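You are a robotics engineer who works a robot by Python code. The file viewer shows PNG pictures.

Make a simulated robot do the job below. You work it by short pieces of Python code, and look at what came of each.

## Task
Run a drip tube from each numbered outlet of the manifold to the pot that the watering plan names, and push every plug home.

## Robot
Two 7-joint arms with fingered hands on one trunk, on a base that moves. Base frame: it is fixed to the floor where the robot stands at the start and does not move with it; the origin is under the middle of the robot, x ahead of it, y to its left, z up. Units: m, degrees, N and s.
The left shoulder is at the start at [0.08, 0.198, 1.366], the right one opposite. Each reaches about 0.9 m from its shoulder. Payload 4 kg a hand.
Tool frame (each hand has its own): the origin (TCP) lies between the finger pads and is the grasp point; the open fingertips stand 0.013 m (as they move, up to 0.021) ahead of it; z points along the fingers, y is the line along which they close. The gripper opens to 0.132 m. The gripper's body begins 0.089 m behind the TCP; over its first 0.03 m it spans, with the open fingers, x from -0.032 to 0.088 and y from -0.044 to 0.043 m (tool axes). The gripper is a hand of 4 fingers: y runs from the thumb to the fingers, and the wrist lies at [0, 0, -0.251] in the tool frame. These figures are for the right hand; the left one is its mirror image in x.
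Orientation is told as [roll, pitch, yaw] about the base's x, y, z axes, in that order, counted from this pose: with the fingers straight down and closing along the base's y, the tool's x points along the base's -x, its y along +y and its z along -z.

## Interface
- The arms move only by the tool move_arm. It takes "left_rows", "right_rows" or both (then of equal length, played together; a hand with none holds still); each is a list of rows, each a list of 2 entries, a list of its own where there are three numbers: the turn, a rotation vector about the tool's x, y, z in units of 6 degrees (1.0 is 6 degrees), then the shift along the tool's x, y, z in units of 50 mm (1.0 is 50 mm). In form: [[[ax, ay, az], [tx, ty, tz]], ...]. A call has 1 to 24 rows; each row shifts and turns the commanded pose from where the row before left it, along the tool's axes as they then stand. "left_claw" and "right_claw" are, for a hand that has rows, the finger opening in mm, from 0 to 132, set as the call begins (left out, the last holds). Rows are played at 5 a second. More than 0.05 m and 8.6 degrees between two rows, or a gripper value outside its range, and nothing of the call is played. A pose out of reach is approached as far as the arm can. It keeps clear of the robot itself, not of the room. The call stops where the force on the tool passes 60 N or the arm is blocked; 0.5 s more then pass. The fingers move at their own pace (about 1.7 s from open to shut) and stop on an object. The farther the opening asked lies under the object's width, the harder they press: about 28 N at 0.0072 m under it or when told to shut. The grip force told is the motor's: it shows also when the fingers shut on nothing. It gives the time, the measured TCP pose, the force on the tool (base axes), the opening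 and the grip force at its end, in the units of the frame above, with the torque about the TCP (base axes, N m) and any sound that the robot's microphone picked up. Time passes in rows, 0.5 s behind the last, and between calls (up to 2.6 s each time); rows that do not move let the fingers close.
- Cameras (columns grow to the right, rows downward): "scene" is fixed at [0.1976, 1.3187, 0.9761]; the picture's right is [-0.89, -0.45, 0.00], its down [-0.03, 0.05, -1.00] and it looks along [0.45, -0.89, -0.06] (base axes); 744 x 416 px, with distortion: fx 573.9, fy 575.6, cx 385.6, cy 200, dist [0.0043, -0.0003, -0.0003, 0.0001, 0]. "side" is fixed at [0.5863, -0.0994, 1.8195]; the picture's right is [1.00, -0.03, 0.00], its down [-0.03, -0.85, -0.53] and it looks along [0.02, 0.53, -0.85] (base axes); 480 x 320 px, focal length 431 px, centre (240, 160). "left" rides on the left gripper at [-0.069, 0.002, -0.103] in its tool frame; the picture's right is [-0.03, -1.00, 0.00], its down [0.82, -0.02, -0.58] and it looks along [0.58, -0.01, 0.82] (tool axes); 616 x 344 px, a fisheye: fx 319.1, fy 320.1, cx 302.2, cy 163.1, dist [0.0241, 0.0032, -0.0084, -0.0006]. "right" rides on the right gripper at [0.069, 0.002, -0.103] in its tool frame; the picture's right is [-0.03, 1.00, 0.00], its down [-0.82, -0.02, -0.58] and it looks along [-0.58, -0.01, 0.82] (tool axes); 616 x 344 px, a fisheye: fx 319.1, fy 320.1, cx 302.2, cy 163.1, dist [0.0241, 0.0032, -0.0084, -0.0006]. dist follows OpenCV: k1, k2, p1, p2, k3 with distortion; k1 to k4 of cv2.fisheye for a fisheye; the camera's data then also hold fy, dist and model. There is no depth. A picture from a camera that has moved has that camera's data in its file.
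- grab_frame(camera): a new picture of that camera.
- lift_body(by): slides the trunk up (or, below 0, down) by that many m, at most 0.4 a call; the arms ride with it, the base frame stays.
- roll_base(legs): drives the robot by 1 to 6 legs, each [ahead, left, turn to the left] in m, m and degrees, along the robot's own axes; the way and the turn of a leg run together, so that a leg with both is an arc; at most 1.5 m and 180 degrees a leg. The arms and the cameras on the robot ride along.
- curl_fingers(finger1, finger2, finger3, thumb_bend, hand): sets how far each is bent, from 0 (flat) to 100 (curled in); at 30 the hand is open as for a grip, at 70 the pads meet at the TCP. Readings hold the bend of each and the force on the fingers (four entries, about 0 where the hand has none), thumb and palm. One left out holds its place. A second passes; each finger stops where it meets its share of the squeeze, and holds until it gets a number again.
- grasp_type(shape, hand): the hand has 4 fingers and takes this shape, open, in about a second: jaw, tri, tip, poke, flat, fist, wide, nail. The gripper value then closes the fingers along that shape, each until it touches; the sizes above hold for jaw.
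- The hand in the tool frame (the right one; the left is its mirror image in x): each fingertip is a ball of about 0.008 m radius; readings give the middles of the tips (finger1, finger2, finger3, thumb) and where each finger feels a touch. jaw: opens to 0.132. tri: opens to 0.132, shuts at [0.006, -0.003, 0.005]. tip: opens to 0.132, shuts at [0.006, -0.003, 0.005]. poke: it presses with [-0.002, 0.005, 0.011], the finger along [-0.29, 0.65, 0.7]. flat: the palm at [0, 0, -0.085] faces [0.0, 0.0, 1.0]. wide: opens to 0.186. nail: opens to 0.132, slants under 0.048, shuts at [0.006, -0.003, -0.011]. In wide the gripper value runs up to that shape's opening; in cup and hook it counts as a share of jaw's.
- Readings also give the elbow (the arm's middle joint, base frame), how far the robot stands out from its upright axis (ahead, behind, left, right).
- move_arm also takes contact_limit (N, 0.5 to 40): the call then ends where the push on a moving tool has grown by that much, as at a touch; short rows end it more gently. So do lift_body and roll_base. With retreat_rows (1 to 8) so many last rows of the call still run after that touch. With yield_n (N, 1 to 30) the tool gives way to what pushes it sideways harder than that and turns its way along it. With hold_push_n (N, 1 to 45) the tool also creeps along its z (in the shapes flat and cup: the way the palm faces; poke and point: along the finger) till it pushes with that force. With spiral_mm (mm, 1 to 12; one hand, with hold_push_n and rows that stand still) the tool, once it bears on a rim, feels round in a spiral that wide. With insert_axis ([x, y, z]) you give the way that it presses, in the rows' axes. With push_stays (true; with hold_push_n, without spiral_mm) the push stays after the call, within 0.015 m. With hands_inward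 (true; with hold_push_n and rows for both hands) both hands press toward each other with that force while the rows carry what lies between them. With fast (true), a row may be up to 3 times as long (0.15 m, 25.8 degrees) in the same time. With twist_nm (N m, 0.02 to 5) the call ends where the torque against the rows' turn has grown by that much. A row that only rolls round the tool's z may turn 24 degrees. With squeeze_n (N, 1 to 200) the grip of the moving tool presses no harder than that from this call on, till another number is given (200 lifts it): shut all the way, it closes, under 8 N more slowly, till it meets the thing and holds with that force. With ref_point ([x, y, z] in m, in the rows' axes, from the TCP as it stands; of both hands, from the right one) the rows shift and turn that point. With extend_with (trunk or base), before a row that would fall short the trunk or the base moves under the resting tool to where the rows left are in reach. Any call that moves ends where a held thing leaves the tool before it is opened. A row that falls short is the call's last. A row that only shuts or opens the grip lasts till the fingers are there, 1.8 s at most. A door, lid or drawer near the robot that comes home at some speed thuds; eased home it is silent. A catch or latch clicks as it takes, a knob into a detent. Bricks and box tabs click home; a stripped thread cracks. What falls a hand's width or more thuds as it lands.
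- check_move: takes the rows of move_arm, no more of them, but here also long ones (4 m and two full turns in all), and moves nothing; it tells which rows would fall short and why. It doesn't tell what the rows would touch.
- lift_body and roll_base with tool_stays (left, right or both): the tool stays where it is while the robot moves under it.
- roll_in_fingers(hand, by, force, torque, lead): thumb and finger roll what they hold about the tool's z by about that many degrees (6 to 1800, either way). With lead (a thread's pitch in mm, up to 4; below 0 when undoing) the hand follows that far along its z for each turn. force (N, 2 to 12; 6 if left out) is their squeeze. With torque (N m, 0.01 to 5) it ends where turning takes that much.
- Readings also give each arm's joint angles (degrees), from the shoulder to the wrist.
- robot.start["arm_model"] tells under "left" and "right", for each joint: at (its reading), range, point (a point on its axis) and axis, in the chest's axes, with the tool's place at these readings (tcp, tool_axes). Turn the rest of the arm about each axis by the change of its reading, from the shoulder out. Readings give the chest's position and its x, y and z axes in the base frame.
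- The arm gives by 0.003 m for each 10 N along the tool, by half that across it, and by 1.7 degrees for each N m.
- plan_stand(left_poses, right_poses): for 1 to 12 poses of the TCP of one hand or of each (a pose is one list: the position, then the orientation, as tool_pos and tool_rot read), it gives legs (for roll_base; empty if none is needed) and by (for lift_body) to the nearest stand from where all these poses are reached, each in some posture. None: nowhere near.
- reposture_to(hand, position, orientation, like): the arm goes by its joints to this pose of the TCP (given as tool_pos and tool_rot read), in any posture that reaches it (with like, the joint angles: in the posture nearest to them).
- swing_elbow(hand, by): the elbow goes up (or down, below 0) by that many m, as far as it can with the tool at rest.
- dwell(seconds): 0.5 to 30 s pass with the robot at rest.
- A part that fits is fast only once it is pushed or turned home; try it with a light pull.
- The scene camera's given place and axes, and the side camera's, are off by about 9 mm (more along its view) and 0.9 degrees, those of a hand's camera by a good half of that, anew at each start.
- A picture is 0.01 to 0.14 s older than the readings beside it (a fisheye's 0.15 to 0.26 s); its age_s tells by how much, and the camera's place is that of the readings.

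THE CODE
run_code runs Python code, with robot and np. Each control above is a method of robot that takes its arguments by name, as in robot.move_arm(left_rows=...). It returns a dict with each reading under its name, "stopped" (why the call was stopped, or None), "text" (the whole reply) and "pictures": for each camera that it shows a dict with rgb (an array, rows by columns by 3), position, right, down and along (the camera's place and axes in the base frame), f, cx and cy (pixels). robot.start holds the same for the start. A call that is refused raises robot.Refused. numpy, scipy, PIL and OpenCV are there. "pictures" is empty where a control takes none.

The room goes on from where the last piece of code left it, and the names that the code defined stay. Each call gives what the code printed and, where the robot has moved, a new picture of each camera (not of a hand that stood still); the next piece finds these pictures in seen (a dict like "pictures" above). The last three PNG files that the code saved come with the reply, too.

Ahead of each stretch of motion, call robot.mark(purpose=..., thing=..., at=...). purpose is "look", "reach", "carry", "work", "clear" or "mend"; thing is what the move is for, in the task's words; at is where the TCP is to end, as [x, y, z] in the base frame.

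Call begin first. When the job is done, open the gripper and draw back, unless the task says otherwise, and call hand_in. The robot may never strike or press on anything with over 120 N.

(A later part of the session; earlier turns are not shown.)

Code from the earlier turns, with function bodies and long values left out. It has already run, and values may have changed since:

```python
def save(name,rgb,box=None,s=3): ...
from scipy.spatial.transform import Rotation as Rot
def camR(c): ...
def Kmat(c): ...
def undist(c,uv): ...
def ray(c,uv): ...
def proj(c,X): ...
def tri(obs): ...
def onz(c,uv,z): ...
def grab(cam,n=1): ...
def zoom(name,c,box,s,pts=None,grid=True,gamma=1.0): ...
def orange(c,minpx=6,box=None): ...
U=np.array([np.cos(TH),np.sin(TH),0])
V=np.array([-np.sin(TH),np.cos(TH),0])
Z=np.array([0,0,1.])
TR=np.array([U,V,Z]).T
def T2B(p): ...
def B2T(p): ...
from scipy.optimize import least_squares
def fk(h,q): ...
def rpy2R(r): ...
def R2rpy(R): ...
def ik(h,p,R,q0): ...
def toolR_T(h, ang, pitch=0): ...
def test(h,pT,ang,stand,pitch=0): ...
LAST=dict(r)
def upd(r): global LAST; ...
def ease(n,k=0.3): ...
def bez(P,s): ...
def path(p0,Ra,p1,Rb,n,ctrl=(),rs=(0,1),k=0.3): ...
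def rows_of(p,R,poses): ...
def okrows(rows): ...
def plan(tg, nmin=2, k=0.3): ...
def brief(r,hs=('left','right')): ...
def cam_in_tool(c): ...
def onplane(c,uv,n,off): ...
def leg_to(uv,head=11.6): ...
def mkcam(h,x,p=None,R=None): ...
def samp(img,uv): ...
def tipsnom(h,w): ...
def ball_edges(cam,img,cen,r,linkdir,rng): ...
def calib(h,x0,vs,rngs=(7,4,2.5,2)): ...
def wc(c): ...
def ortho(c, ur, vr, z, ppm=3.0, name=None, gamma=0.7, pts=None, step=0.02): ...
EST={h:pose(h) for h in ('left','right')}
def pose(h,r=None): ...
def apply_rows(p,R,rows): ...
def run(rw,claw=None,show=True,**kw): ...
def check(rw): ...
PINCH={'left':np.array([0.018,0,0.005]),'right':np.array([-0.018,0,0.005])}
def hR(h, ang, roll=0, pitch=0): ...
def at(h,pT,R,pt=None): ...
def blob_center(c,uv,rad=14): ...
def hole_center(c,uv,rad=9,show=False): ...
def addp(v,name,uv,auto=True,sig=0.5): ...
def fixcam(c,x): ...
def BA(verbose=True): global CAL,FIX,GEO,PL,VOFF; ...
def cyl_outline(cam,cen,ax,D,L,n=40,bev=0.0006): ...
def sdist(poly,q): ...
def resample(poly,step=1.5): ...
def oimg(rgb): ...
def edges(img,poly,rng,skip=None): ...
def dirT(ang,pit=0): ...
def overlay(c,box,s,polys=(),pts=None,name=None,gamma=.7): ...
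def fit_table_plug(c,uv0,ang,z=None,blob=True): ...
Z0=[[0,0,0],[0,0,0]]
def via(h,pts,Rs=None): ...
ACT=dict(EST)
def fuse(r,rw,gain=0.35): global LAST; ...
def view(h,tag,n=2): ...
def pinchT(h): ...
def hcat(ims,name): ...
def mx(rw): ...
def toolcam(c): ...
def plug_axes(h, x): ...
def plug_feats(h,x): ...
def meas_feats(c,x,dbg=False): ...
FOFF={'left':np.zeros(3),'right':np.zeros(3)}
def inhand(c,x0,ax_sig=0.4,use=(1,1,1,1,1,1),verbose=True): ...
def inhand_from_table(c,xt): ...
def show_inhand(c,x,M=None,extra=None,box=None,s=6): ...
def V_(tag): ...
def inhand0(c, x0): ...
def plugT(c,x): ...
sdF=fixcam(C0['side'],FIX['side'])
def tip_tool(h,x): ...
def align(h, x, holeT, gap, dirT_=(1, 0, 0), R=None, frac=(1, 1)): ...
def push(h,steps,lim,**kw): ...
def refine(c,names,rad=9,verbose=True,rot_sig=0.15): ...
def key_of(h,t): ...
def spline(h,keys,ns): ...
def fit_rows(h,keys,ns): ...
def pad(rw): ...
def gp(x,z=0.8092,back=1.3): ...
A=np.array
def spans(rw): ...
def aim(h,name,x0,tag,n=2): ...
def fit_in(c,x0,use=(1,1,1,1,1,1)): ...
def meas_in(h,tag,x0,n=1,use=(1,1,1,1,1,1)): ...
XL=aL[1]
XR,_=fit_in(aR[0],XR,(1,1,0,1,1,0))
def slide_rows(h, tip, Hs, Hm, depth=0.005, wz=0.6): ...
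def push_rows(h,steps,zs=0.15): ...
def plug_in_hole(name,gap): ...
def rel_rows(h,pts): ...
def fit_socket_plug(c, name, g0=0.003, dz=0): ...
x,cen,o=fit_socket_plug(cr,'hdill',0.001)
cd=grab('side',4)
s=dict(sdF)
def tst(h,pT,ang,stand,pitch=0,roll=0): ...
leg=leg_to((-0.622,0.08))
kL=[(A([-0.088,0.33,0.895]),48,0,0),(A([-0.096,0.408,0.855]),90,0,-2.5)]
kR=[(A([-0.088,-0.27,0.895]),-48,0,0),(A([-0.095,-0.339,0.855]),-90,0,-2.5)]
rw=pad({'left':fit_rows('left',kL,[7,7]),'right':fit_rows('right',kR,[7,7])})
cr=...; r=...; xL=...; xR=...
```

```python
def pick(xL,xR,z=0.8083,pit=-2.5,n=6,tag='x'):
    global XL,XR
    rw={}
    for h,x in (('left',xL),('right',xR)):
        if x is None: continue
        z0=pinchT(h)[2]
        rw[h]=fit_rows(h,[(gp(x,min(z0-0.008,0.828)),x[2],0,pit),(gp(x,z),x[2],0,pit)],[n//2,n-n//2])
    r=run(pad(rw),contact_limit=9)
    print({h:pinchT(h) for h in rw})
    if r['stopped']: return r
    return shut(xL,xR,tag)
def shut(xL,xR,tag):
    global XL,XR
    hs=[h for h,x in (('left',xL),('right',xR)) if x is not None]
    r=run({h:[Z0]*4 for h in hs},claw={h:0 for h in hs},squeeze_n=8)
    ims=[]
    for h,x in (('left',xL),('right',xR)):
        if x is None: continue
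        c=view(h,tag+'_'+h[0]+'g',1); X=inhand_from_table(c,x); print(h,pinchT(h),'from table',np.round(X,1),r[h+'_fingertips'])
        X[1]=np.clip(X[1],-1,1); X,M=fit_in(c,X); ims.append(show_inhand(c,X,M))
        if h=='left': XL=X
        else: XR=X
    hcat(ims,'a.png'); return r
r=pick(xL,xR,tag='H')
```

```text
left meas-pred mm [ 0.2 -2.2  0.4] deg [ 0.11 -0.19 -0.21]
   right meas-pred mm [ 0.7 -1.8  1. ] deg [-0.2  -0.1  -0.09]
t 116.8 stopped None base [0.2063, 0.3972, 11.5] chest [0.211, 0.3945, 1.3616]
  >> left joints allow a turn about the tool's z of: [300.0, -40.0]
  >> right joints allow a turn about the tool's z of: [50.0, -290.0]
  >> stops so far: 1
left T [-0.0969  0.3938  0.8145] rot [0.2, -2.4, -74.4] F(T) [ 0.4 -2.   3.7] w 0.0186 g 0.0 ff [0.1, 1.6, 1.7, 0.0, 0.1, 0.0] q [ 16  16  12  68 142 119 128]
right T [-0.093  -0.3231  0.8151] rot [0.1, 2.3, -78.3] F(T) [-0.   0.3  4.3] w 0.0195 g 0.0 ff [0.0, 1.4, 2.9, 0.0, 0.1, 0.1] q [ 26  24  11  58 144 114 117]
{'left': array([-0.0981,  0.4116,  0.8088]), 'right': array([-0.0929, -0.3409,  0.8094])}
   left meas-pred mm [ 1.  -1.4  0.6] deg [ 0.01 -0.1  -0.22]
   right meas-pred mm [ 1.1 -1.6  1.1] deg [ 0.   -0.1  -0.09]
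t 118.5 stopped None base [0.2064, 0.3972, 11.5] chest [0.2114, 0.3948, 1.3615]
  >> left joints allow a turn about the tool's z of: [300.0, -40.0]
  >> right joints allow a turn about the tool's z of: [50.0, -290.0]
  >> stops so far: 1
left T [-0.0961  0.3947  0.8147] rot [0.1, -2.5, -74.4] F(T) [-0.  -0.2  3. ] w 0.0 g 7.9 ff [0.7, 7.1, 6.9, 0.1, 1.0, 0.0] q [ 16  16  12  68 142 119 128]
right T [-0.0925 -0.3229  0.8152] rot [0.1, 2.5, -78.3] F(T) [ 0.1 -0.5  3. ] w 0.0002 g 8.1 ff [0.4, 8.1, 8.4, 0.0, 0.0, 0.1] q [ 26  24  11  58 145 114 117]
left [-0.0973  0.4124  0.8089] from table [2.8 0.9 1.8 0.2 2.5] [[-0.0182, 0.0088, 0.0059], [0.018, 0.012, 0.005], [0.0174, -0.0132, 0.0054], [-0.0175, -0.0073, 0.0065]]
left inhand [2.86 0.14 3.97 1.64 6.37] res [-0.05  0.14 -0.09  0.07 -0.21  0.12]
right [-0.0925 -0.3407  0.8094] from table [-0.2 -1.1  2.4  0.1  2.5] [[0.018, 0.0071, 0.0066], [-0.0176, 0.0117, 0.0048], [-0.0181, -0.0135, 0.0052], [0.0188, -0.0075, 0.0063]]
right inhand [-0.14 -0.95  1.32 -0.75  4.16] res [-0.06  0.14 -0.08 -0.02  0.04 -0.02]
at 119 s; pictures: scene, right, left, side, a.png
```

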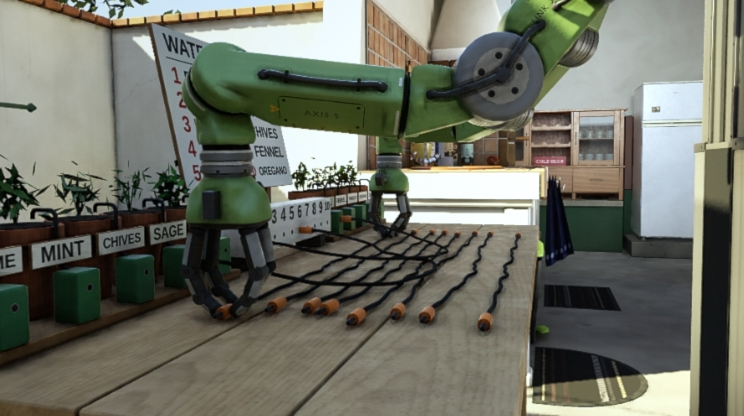

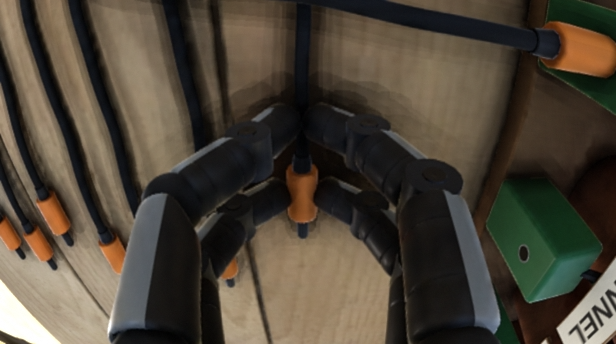

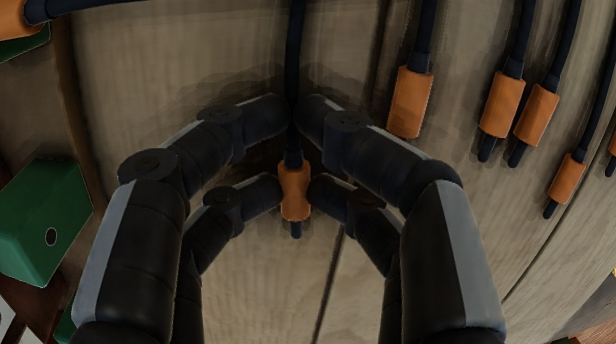

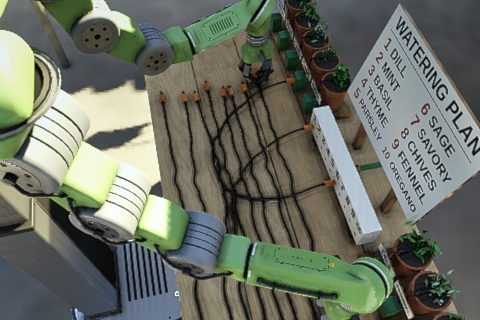

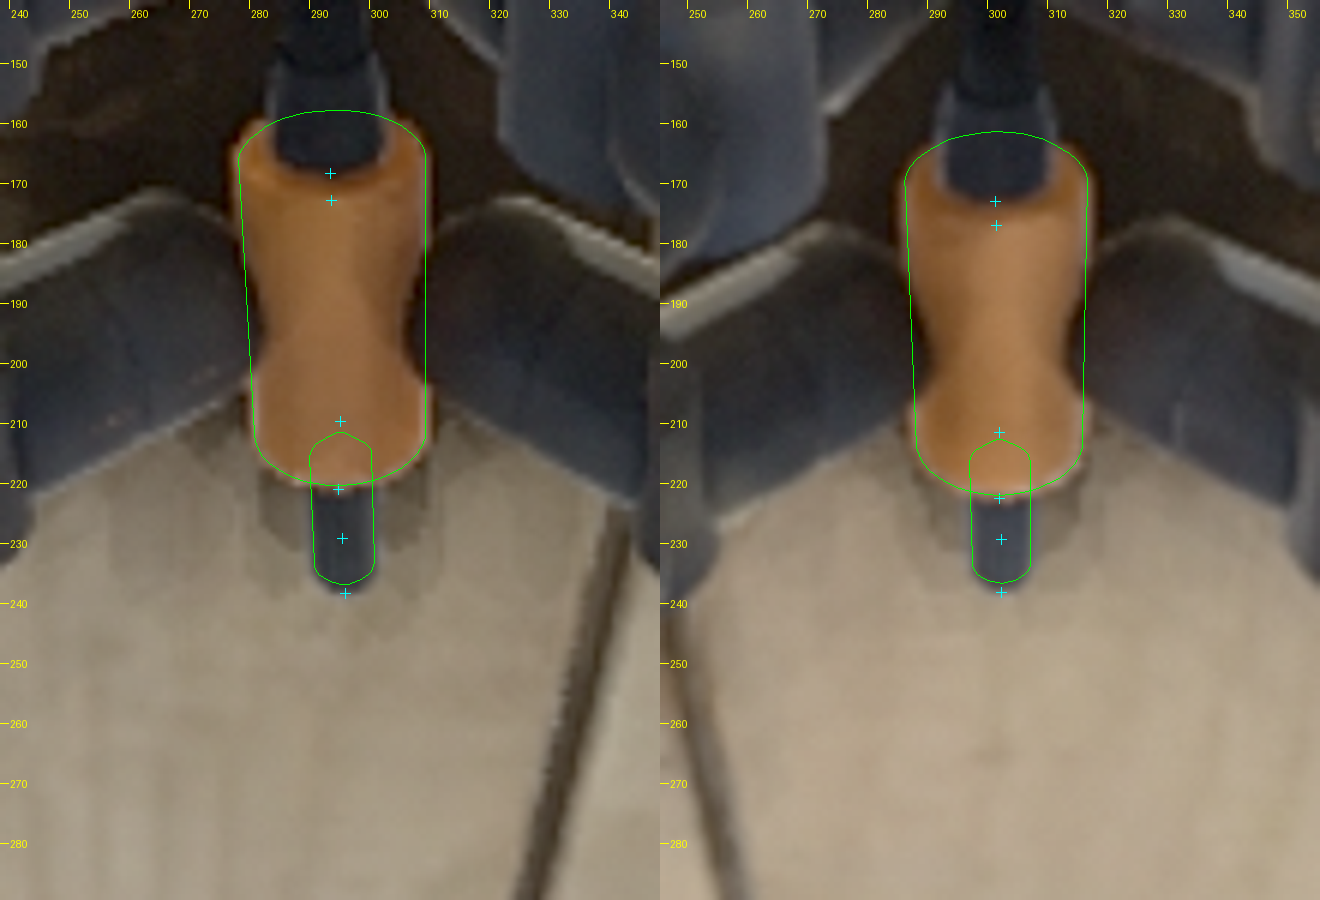

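```python
def fit_ax(c,x0,z=1.3,pit=2.5):
    # plug still on the table: height and pitch are known, so the picture gives the place along the axis
    h=c['h']; M,a,b=meas_feats(c,x0)
    def f(y):
        E=plug_feats(h,y)-M
        return np.r_[(E[:3]@a+FOFF[h])/0.35,E[3:]@b/0.35,(y[2]-z)/0.3,(y[4]-pit)/3]
    x=least_squares(f,x0,loss='soft_l1').x; print(h,'on table',np.round(x,2)); return x
XL=fit_ax(V_('H_lg'),XL); XR=fit_ax(V_('H_rg'),XR)
robot.mark(purpose='carry',thing='drip tube for outlet 3 and BASIL',at=T2B([-0.06,0.2435,0.855]).tolist())
kL=[(A([-0.102,0.411,0.857]),92,0,4),(A([-0.16,0.414,0.886]),90,0,7),(A([-0.235,0.430,0.908]),89,0,9),(A([-0.312,0.453,0.922]),87,0,10)]
kR=[(A([-0.099,-0.3395,0.857]),-90,0,4),(A([-0.16,-0.335,0.886]),-90,0,7),(A([-0.235,-0.317,0.908]),-89,0,9),(A([-0.312,-0.291,0.922]),-87,0,10)]
ns=[4,3,4,6]
rw={'left':fit_rows('left',kL,ns),'right':fit_rows('right',kR,ns)}
print(mx(rw),spans(rw)[1])
def look():
    cs=grab('scene',1); cd=grab('side',1)
    zoom('a.png',cs,(180,170,540,350),4,grid=False,gamma=.7)
    zoom('b.png',cd,(120,30,380,320),4,grid=False,gamma=.7)
if check(rw):
    r=run(rw); look()
```

```text
left on table [0.61 0.16 1.33 1.66 4.74]
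right on table [-0.14 -0.97  1.32 -0.78  4.15]
{'left': (np.float64(2.0), 25, 17), 'right': (np.float64(1.9), 26, 17)} [752. 752. 751. 751. 750. 750. 749. 748. 748. 747. 747. 746. 746. 745. 745. 744. 744.]
every row is in reach
   left meas-pred mm [ 1.  -2.1 -0.2] deg [-0.   -0.1   0.38]
   right meas-pred mm [ 0.6 -3.  -1.2] deg [0.19 0.11 0.08]
t 123.4 stopped None base [0.2063, 0.3972, 11.5] chest [0.2088, 0.3943, 1.3617]
  >> left joints allow a turn about the tool's z of: [60.0, -100.0]
  >> right joints allow a turn about the tool's z of: [100.0, -50.0]
  >> stops so far: 1
left T [-0.3119  0.4324  0.9236] rot [0.1, 10.0, -81.0] F(T) [-0.3 -0.  -1.1] w 0.0 g 7.8 ff [0.0, 6.4, 6.4, 0.0, 0.0, 0.0] q [ 26 -33  42 109 111 148  87]
right T [-0.3124 -0.2754  0.9226] rot [-0.1, -9.8, -75.3] F(T) [ 0.1  1.4 -0.4] w 0.0002 g 8.4 ff [0.0, 7.1, 6.9, 0.0, 0.0, 0.0] q [ 26 -34  43 108 111 148  87]
at 123 s; pictures: scene, right, left, side, a.png, b.png
```

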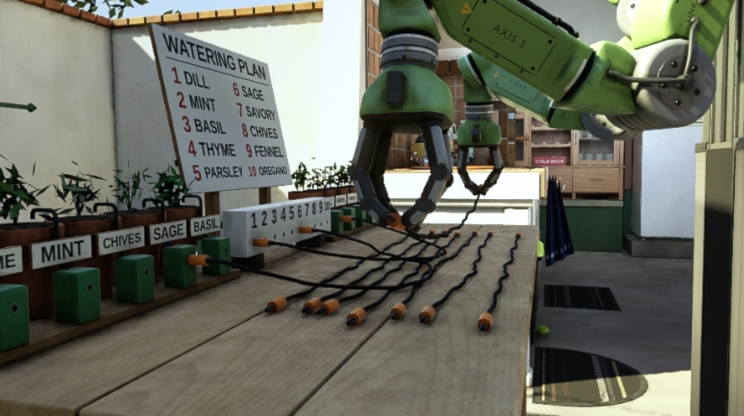

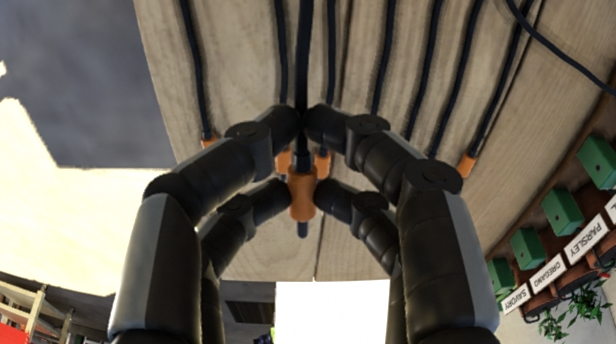

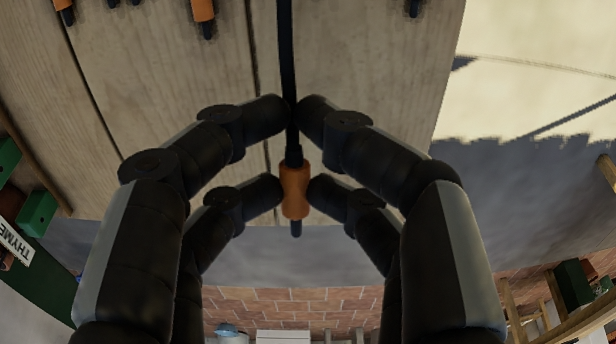

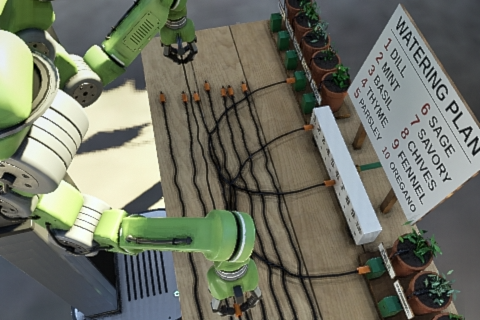

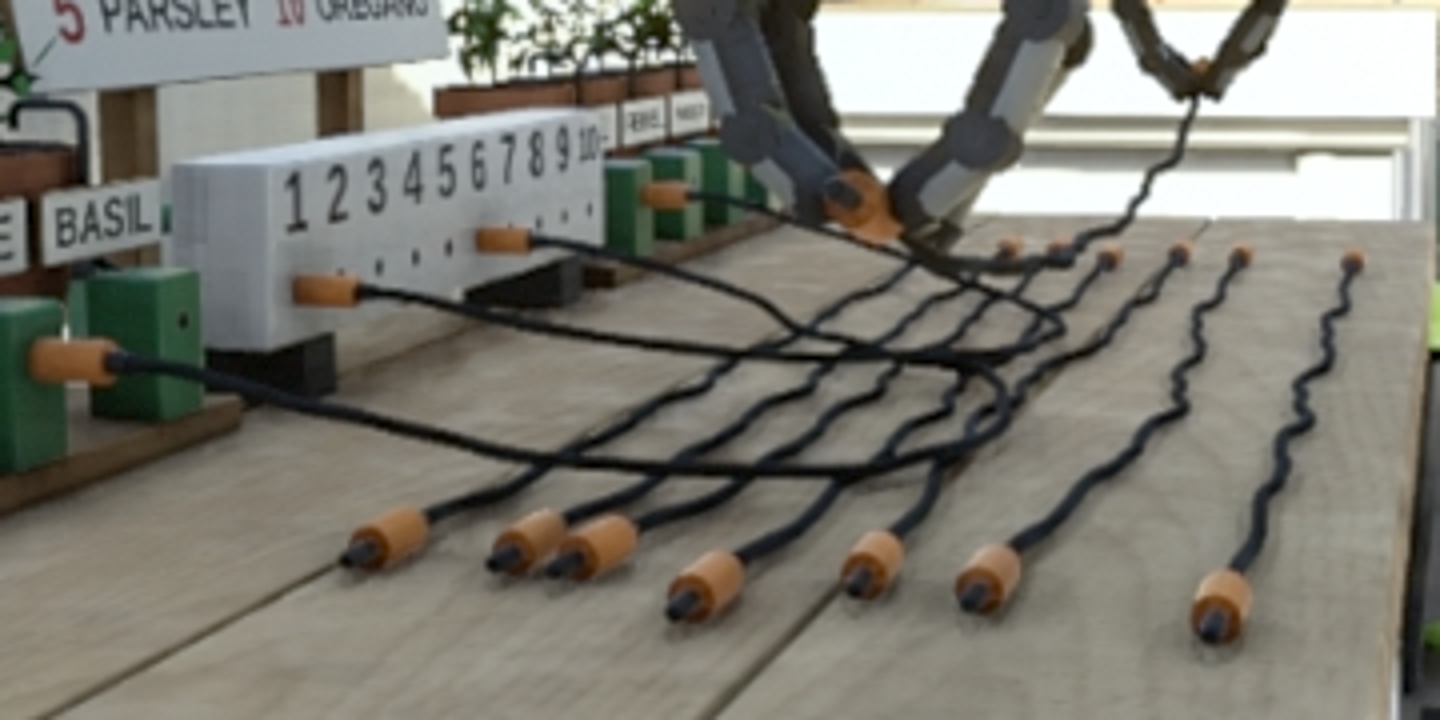

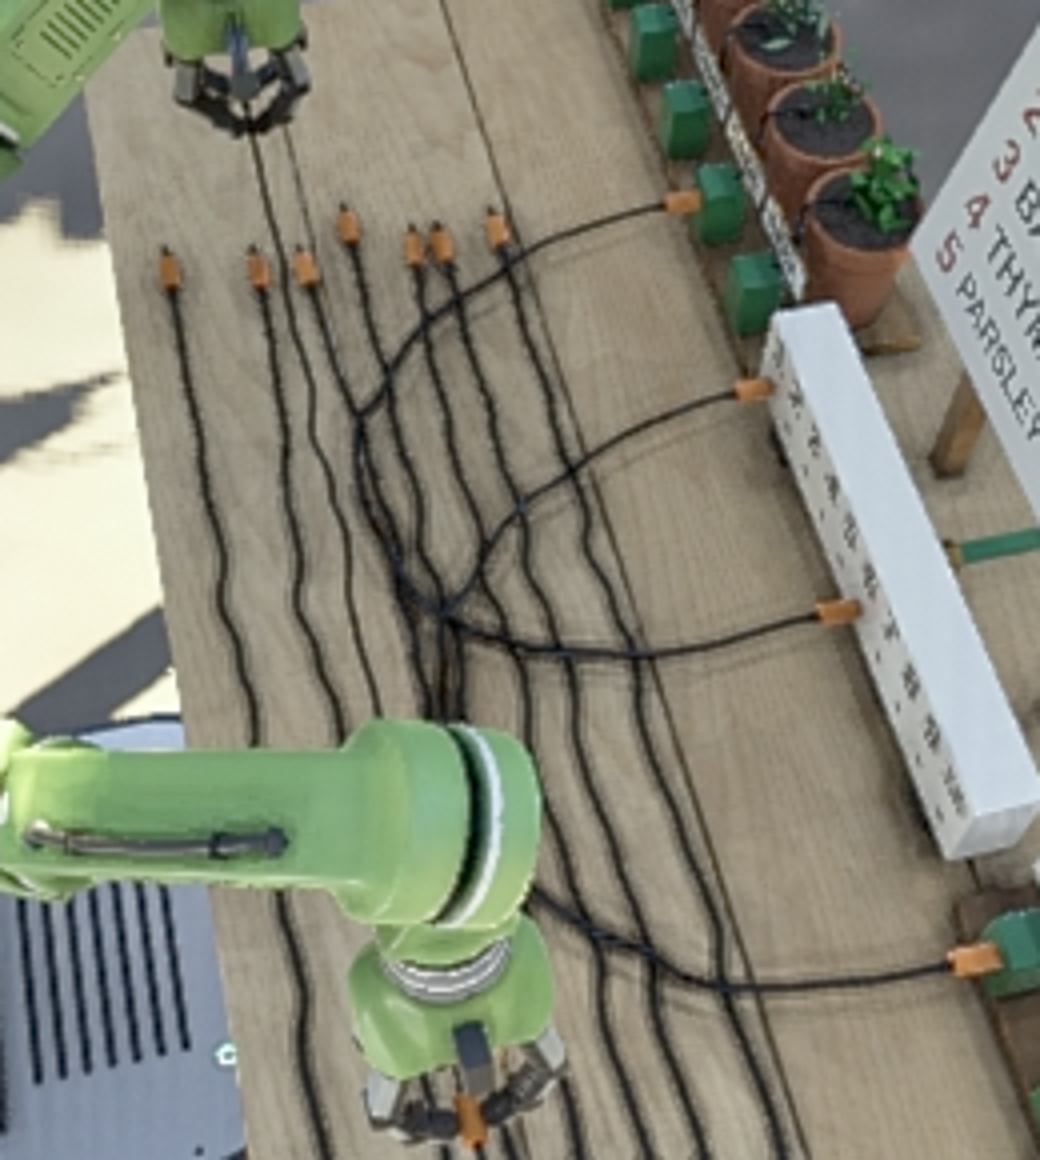

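```python
for h in ('left','right'):
    pm,Rm=pose(h,LAST); p,R=EST[h]; EST[h]=(p+0.6*(pm-p),R); ACT[h]=EST[h]
cl,XL,ML=meas_in('left','H_l4',XL); cr,XR,MR=meas_in('right','H_r4',XR)
tL=align('left',XL,HOLE['hbasil'],0.016,R=hR('left',0)); tR=align('right',XR,HOLE['m3'],0.016,R=hR('right',0))
kL=[(A([-0.205,0.415,0.912]),60,0,11),(A([-0.13,0.355,0.90]),36,0,9),(A([-0.088,0.30,0.888]),16,0,5),(A([-0.06,0.255,0.868]),3,0,0),tL]
kR=[(A([-0.20,-0.235,0.915]),-58,0,11),(A([-0.118,-0.135,0.905]),-34,0,9),(A([-0.075,-0.02,0.893]),-12,0,5),(A([-0.058,0.068,0.870]),-2,0,0),tR]
ns=[5,4,4,4,3]
rw={'left':fit_rows('left',kL,ns),'right':fit_rows('right',kR,ns)}
print(mx(rw),spans(rw)[1])
if len(rw['left'])==len(rw['right']) and check(rw):
    r=run(rw)
    aL=aim('left','hbasil',XL,'H_l5'); aR=aim('right','m3',XR,'H_r5')
    hcat([show_inhand(aL[0],aL[1],aL[2],[aL[3]]),show_inhand(aR[0],aR[1],aR[2],[aR[3]])],'a.png')
```

```text
left inhand [0.65 0.35 2.08 1.06 4.51] res [-0.07  0.13 -0.07 -0.1   0.38 -0.19]
right inhand [-0.12 -1.56  1.85  0.81  4.51] res [-0.04  0.09 -0.05  0.13 -0.81  0.25]
{'left': (np.float64(6.5), 26, 20), 'right': (np.float64(6.9), 33, 20)} [738. 723. 701. 676. 650. 618. 578. 533. 490. 448. 403. 360. 320. 281. 242. 209. 187. 173. 163. 159.]
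every row is in reach
   left meas-pred mm [-1.4 -0.5 -1.1] deg [0.24 0.19 0.04]
   right meas-pred mm [-0.   1.   1.7] deg [ 0.13 -0.11 -0.1 ]
t 128.1 stopped None base [0.2063, 0.3972, 11.5] chest [0.2116, 0.3943, 1.3618]
  >> left joints allow a turn about the tool's z of: [230.0, -120.0]
  >> right joints allow a turn about the tool's z of: [100.0, -250.0]
  >> stops so far: 1
left T [-0.057   0.2429  0.8572] rot [-0.2, -4.7, -169.4] F(T) [ 0.1 -0.1 -1. ] w 0.0 g 8.2 ff [0.0, 6.2, 6.2, 0.1, 0.0, 0.0] q [ -4  20  23  55 135 128  47]
right T [-0.0546  0.0855  0.8597] rot [0.1, 4.4, 10.7] F(T) [-0.6 -0.2 -0.2] w 0.0002 g 8.0 ff [0.1, 7.3, 6.9, 0.0, 0.0, 0.0] q [-22  34  13  46 141 119  73]
left inhand [0.71 0.48 2.48 0.4  2.63] res [-0.11  0.22 -0.1   0.08 -0.29  0.16]
left hbasil hole seen [  4.4 241.6 851.5] model [  4.4 243.5 849.8] area 76 ball [-12.1 243.1 848.1] dir [-0.6 -1.9]
right inhand [-0.13 -0.93  1.94 -1.01  4.09] res [ 0.01 -0.03  0.02 -0.04  0.11 -0.06]
right m3 hole seen [  4.7  80.8 849.2] model [  4.7  82.7 849.8] area 97 ball [-11.4  82.9 850.1] dir [-1.9 -0.4]
at 128 s; pictures: scene, right, left, side, a.png
```

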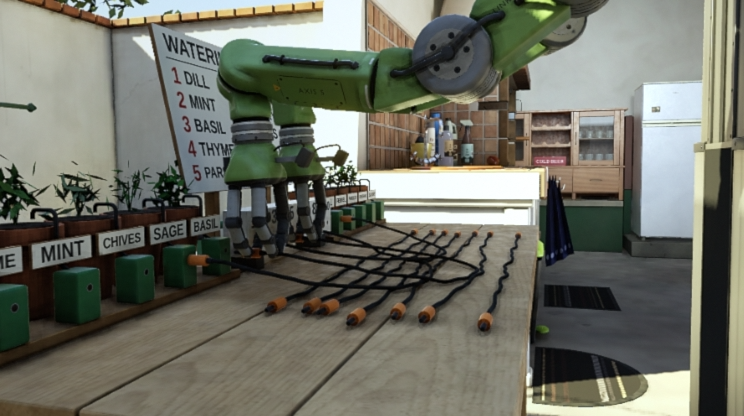

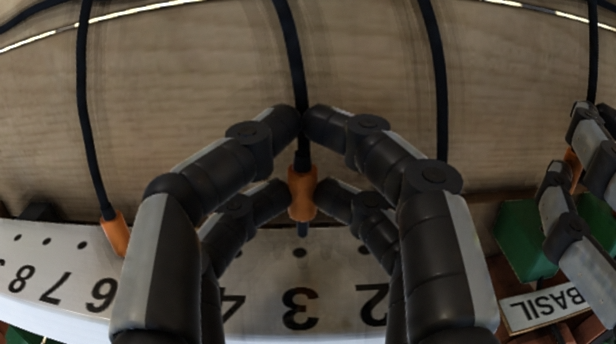

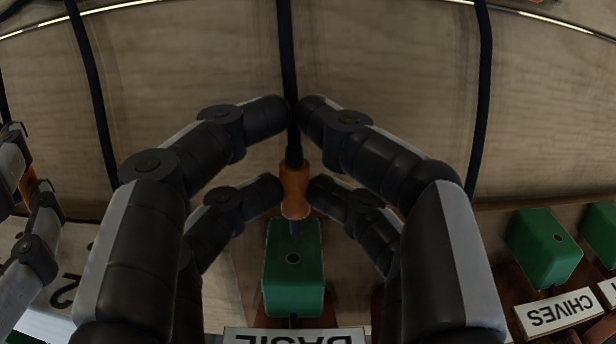

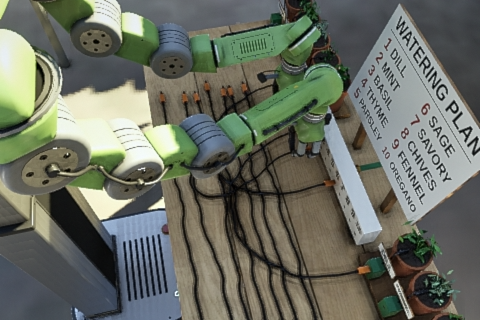

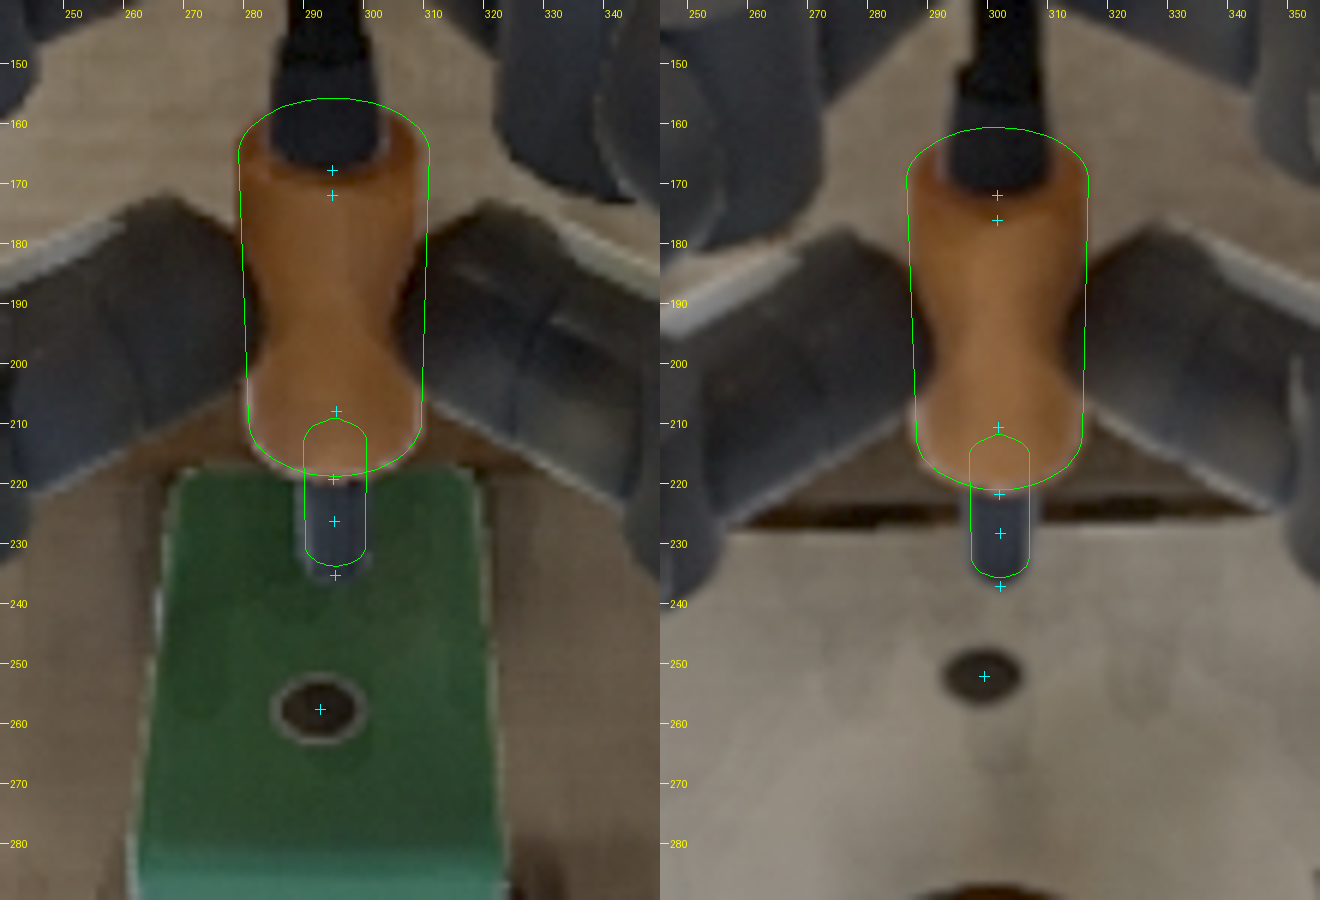

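```python
def slide_rows(h,a,name,depth=0.0065,wz=0.6,dz=0.0):
    c,x,M,hc,Hs,tip,d=a; Hm=HOLE[name]
    p,R=EST[h]; t,dl=tip_tool(h,x)
    w=np.cross(R@dl,U)*0.8
    H=A([Hm[0],Hs[1],wz*Hs[2]+(1-wz)*Hm[2]+dz]); D=H+[depth,0,0]-tip
    print(h,'du,dv,dz',np.round(D*1000,1),'turn',np.round(np.degrees(w@TR),1))
    fr=[(0.18,.5),(0.36,.9),(0.51,1),(0.64,1),(0.76,1),(0.88,1),(1,1)]; out=[]
    for f,b in fr:
        Rk=Rot.from_rotvec(w*b).as_matrix()@R
        out.append((p+R@t+U*D[0]*f+(V*D[1]+Z*D[2])*b-Rk@t,Rk))
    return rows_of(p,R,out)
def after(tag,names):
    ims=[]
    for h,n in names.items():
        c=view(h,tag+h[0],1); X=XL if h=='left' else XR
        x,M=fit_in(c,X,(1,1,0,1,1,0)); g,cen,o=fit_socket_plug(c,n,max(0,HOLE[n][0]+0.013-plugT(c,X)[0][0]))
        print(h,'ball',np.round(plugT(c,x)[0]*1000,1),'gap,dv,yaw,pitch',np.round(g,1),'pinch-axis',np.round((pinchT(h)-cen)*1000,1))
        ims.append(overlay(c,(245,120,355,280),6,[o],gamma=.5))
    hcat(ims,'a.png')
XL,XR=aL[1],aR[1]
robot.mark(purpose='work',thing='plugs into outlet 3 and the BASIL pot',at=T2B([-0.026,0.2435,0.858]).tolist())
rw={'left':slide_rows('left',aL,'hbasil'),'right':slide_rows('right',aR,'m3')}
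r=run(rw,contact_limit=9)
after('H6',dict(left='hbasil',right='m3'))
```

```text
left du,dv,dz [23.  -1.5  2.7] turn [-0.  -1.6  0.5]
right du,dv,dz [22.5 -2.1 -0.7] turn [ 0.  -0.3  1.5]
t 130.0 stopped stopped in row 7 (right hand): the force on the tool changed by as much as was asked; the commanded pose now lies on the row's line, as far along as the tool got base [0.2065, 0.3972, 11.5] chest [0.212, 0.3944, 1.3618]
  >> left joints allow a turn about the tool's z of: [230.0, -120.0]
  >> right joints allow a turn about the tool's z of: [100.0, -250.0]
  >> stops so far: 1
  >> stopped in row 7 (right hand): the force on the tool changed by as much as was asked; the commanded pose now lies on the row's line, as far along as the tool got
left T [-0.0402  0.2416  0.8594] rot [0.1, -3.0, -168.8] F(T) [ 0.1  0.1 -0.8] w 0.0 g 7.6 ff [0.0, 6.2, 6.3, 0.1, 0.0, 0.1] q [ -4  24  20  53 137 124  50]
right T [-0.0401  0.0827  0.8556] rot [0.1, 4.7, 11.9] F(T) [-3.7  0.  -0.3] w 0.0002 g 7.5 ff [0.1, 7.5, 7.6, 0.1, 0.1, 0.0] q [-21  39  10  42 143 115  72]
left inhand [0.71 0.42 2.78 1.19 2.25] res [-0.  0. -0.  0. -0. -0.]
left ball [  4.  242.3 850.3] gap,dv,yaw,pitch [12.5 -1.7 -0.8 -0.4] pinch-axis [-1.4 -0.6  3.5]
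right inhand [-0.12 -0.98  3.34 -2.06  2.43] res [-0.01  0.01 -0.   -0.    0.   -0.  ]
right ball [  3.   81.  844.8] gap,dv,yaw,pitch [17.4 -1.3 -1.   2.1] pinch-axis [3.2 0.8 0.4]
at 130 s; pictures: scene, right, left, side, a.png
```

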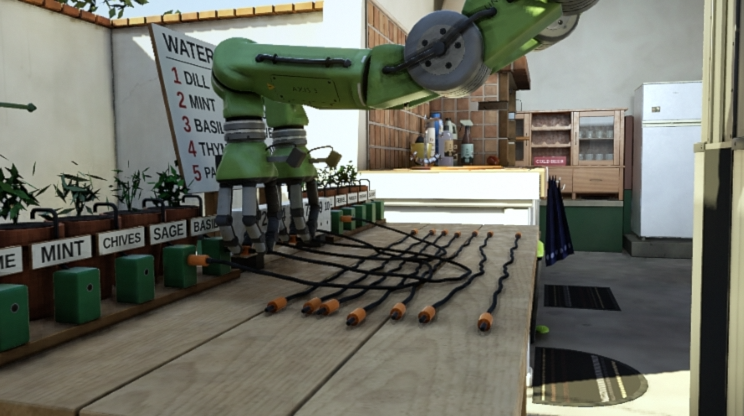

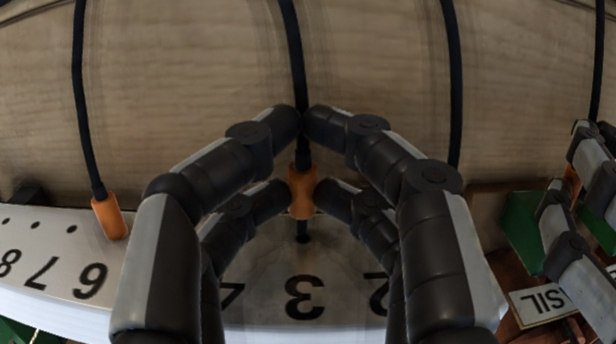

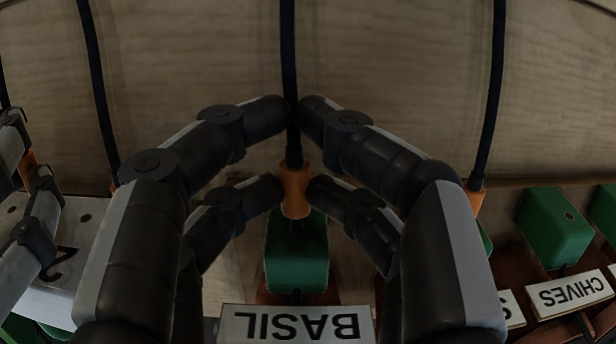

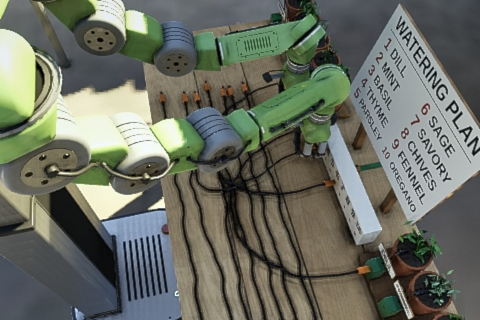

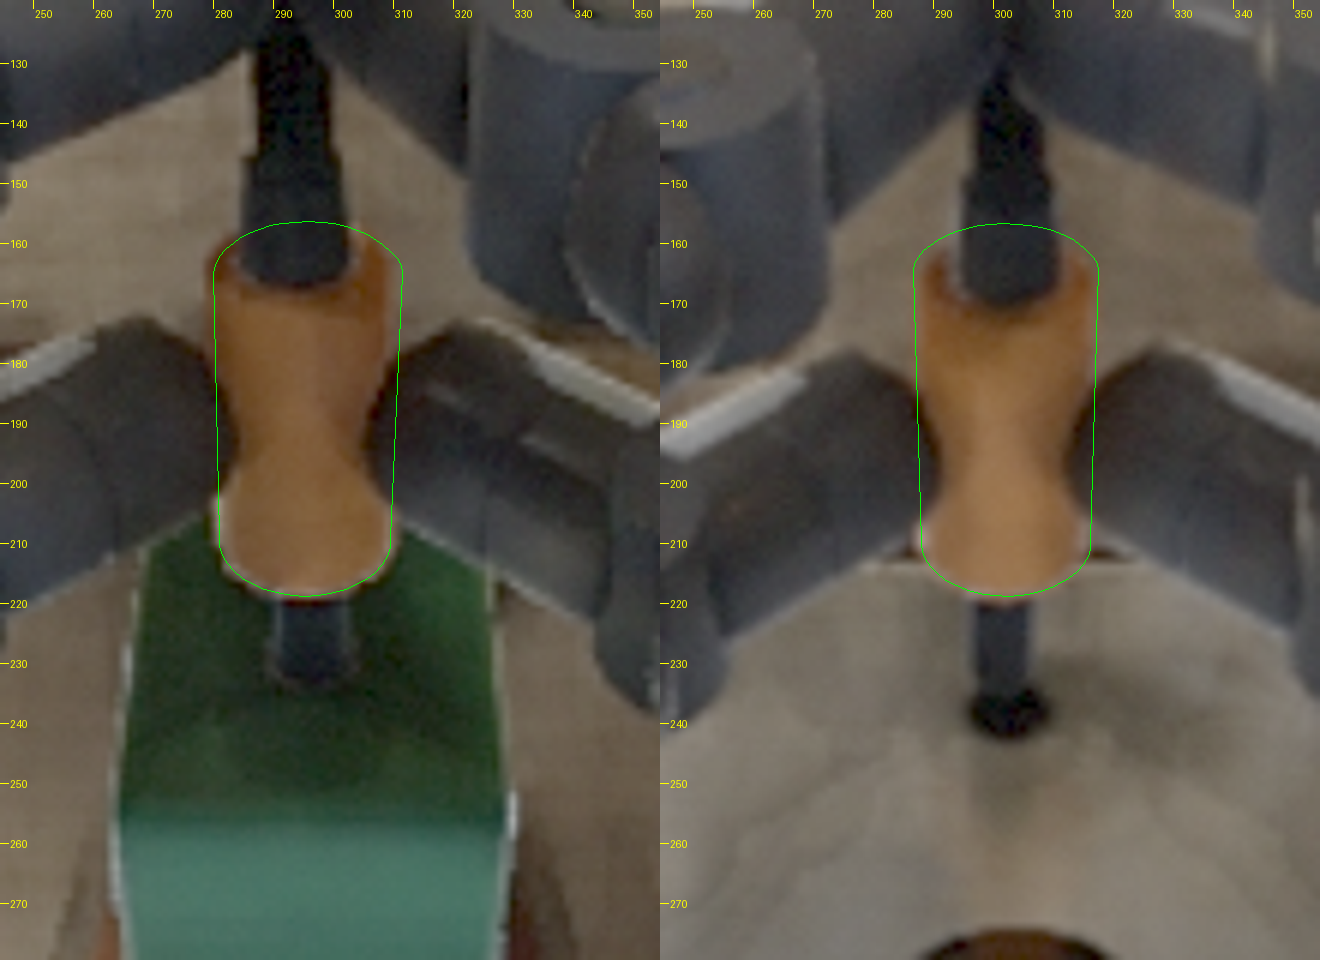

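```python
c=view('right','H6r2',3); cam=wc(c)
hc,a=hole_center(c,A([302.3,239]),9); print(hc,a)
Hs=B2T(onplane(cam,A([302.2,238.0]),U,T2B(HOLE['m3'])@U)); print('hole',Hs)
for ax in (-0.12,-0.8,-1.4):
    x0=XR.copy(); x0[0]=ax; x,M=fit_in(c,x0,(1,1,0,1,1,0)); print(plugT(c,x))
zoom('a.png',c,(280,205,325,255),16,gamma=.5,pts=[proj(cam,T2B(plugT(c,x)[0]))])
print(LAST['text'][-400:])
```

```text
[302.4071 236.5629] 136.125
hole [0.0047 0.0815 0.8498]
right inhand [-0.11 -0.94  3.38 -1.81  2.37] res [-0.01  0.01  0.   -0.    0.    0.  ]
(array([0.003 , 0.0811, 0.8447]), array([ 0.9988, -0.0264, -0.0407]))
right inhand [-0.79 -0.91  2.66 -1.8   1.78] res [-0.02  0.02  0.   -0.    0.   -0.  ]
(array([0.0024, 0.0812, 0.8452]), array([ 0.9984, -0.0262, -0.051 ]))
right inhand [-1.39 -0.91  2.02 -1.79  1.22] res [-0.02  0.02  0.   -0.    0.   -0.  ]
(array([0.0018, 0.0812, 0.8457]), array([ 0.9978, -0.026 , -0.0607]))
, 0.069]
robot x, y, heading: [0.2065, 0.3972, 11.5]
stands out: [0.66, 0.275, 0.275, 0.285]
chest position: [0.212, 0.3944, 1.3618]
chest axes: [[0.9797, 0.2004, -0.0032], [-0.2005, 0.9797, -0.0005], [0.003, 0.0011, 1.0]]
stops so far: 1
stopped in row 7 (right hand): the force on the tool changed by as much as was asked; the commanded pose now lies on the row's line, as far along as the tool got
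at 130 s; pictures: a.png
```

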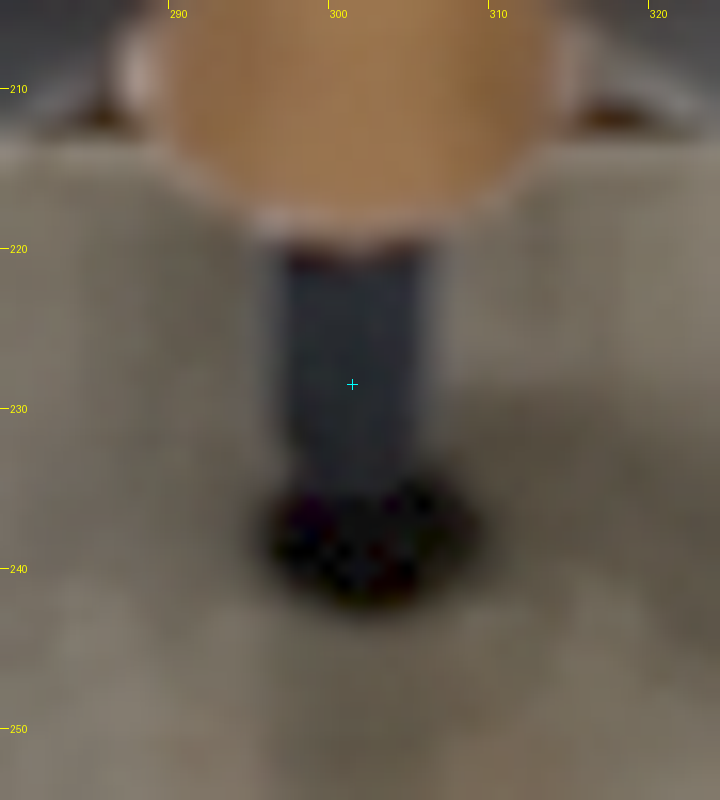

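```python
XR=x.copy(); XR[0]=-0.9; XR[2]=2.5; XR[4]=1.7
def ball_rows(h,x,pts,w=(0,0,0)):
    # pts: shifts of the pin's ball (mm, table axes); w: turn about the ball (deg, table axes), done by the 2nd row
    p,R=EST[h]; t,_=tip_tool(h,x); out=[]
    for i,q in enumerate(pts):
        Rk=Rot.from_rotvec(TR@np.radians(w)*min(1,(i+1)/2)).as_matrix()@R
        out.append((p+R@t+TR@A(q,float)/1000-Rk@t,Rk))
    return rows_of(p,R,out)
robot.mark(purpose='mend',thing='plug at outlet 3',at=T2B([-0.042,0.083,0.859]).tolist())
rw={'right':ball_rows('right',XR,[(-4,0,1),(-6,0.3,4),(-5,0.4,4.5),(-3.5,0.4,4.5)],(0,-2.5,1.2)),
    'left':rel_rows('left',[(2,0,0.2),(4,0,0.4),(5.5,0,0.6),(7,0,0.8)])}
r=run(rw)
aR=aim('right','m3',XR,'H_r7')
after('H7',dict(left='hbasil'))
show_inhand(aR[0],aR[1],aR[2],[aR[3]]).save('b.png')
```

```text
left meas-pred mm [-0.  -0.4 -2. ] deg [-0.1   0.2  -0.09]
   right meas-pred mm [-1.   0.7  0.4] deg [ 0.05 -0.5   0.3 ]
t 131.5 stopped None base [0.2063, 0.3972, 11.5] chest [0.2117, 0.3942, 1.3618]
  >> left joints allow a turn about the tool's z of: [230.0, -120.0]
  >> right joints allow a turn about the tool's z of: [100.0, -250.0]
  >> stops so far: 1
right T [-0.0451  0.0829  0.8586] rot [0.1, 1.7, 13.4] F(T) [ 0.4  1.1 -0.2] w 0.0002 g 7.9 ff [0.0, 7.3, 6.9, 0.0, 0.0, 0.1] q [-22  33  13  48 142 116  71]
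left T [-0.0333  0.2412  0.8582] rot [0.2, -3.2, -168.9] F(T) [-2.6 -0.2 -0.1] w 0.0 g 7.8 ff [0.0, 7.0, 6.2, 0.0, 0.0, 0.0] q [ -4  26  19  51 138 122  51]
right inhand [-0.82 -0.9   1.14 -2.18  6.98] res [-0.19  2.98 -0.25  0.07 -0.22  0.13]
right m3 hole seen [  4.7  81.8 847.5] model [  4.7  82.7 849.8] area 118 ball [ -1.5  81.7 853.9] dir [-0.6  5. ]
left inhand [0.7  0.19 2.99 0.51 3.68] res [ 0.01 -0.01 -0.    0.   -0.   -0.  ]
left ball [ 10.9 241.2 849.4] gap,dv,yaw,pitch [ 6.8 -2.3 -0.  -0.2] pinch-axis [-0.2 -0.1  2.3]
at 132 s; pictures: scene, right, left, side, a.png, b.png
```

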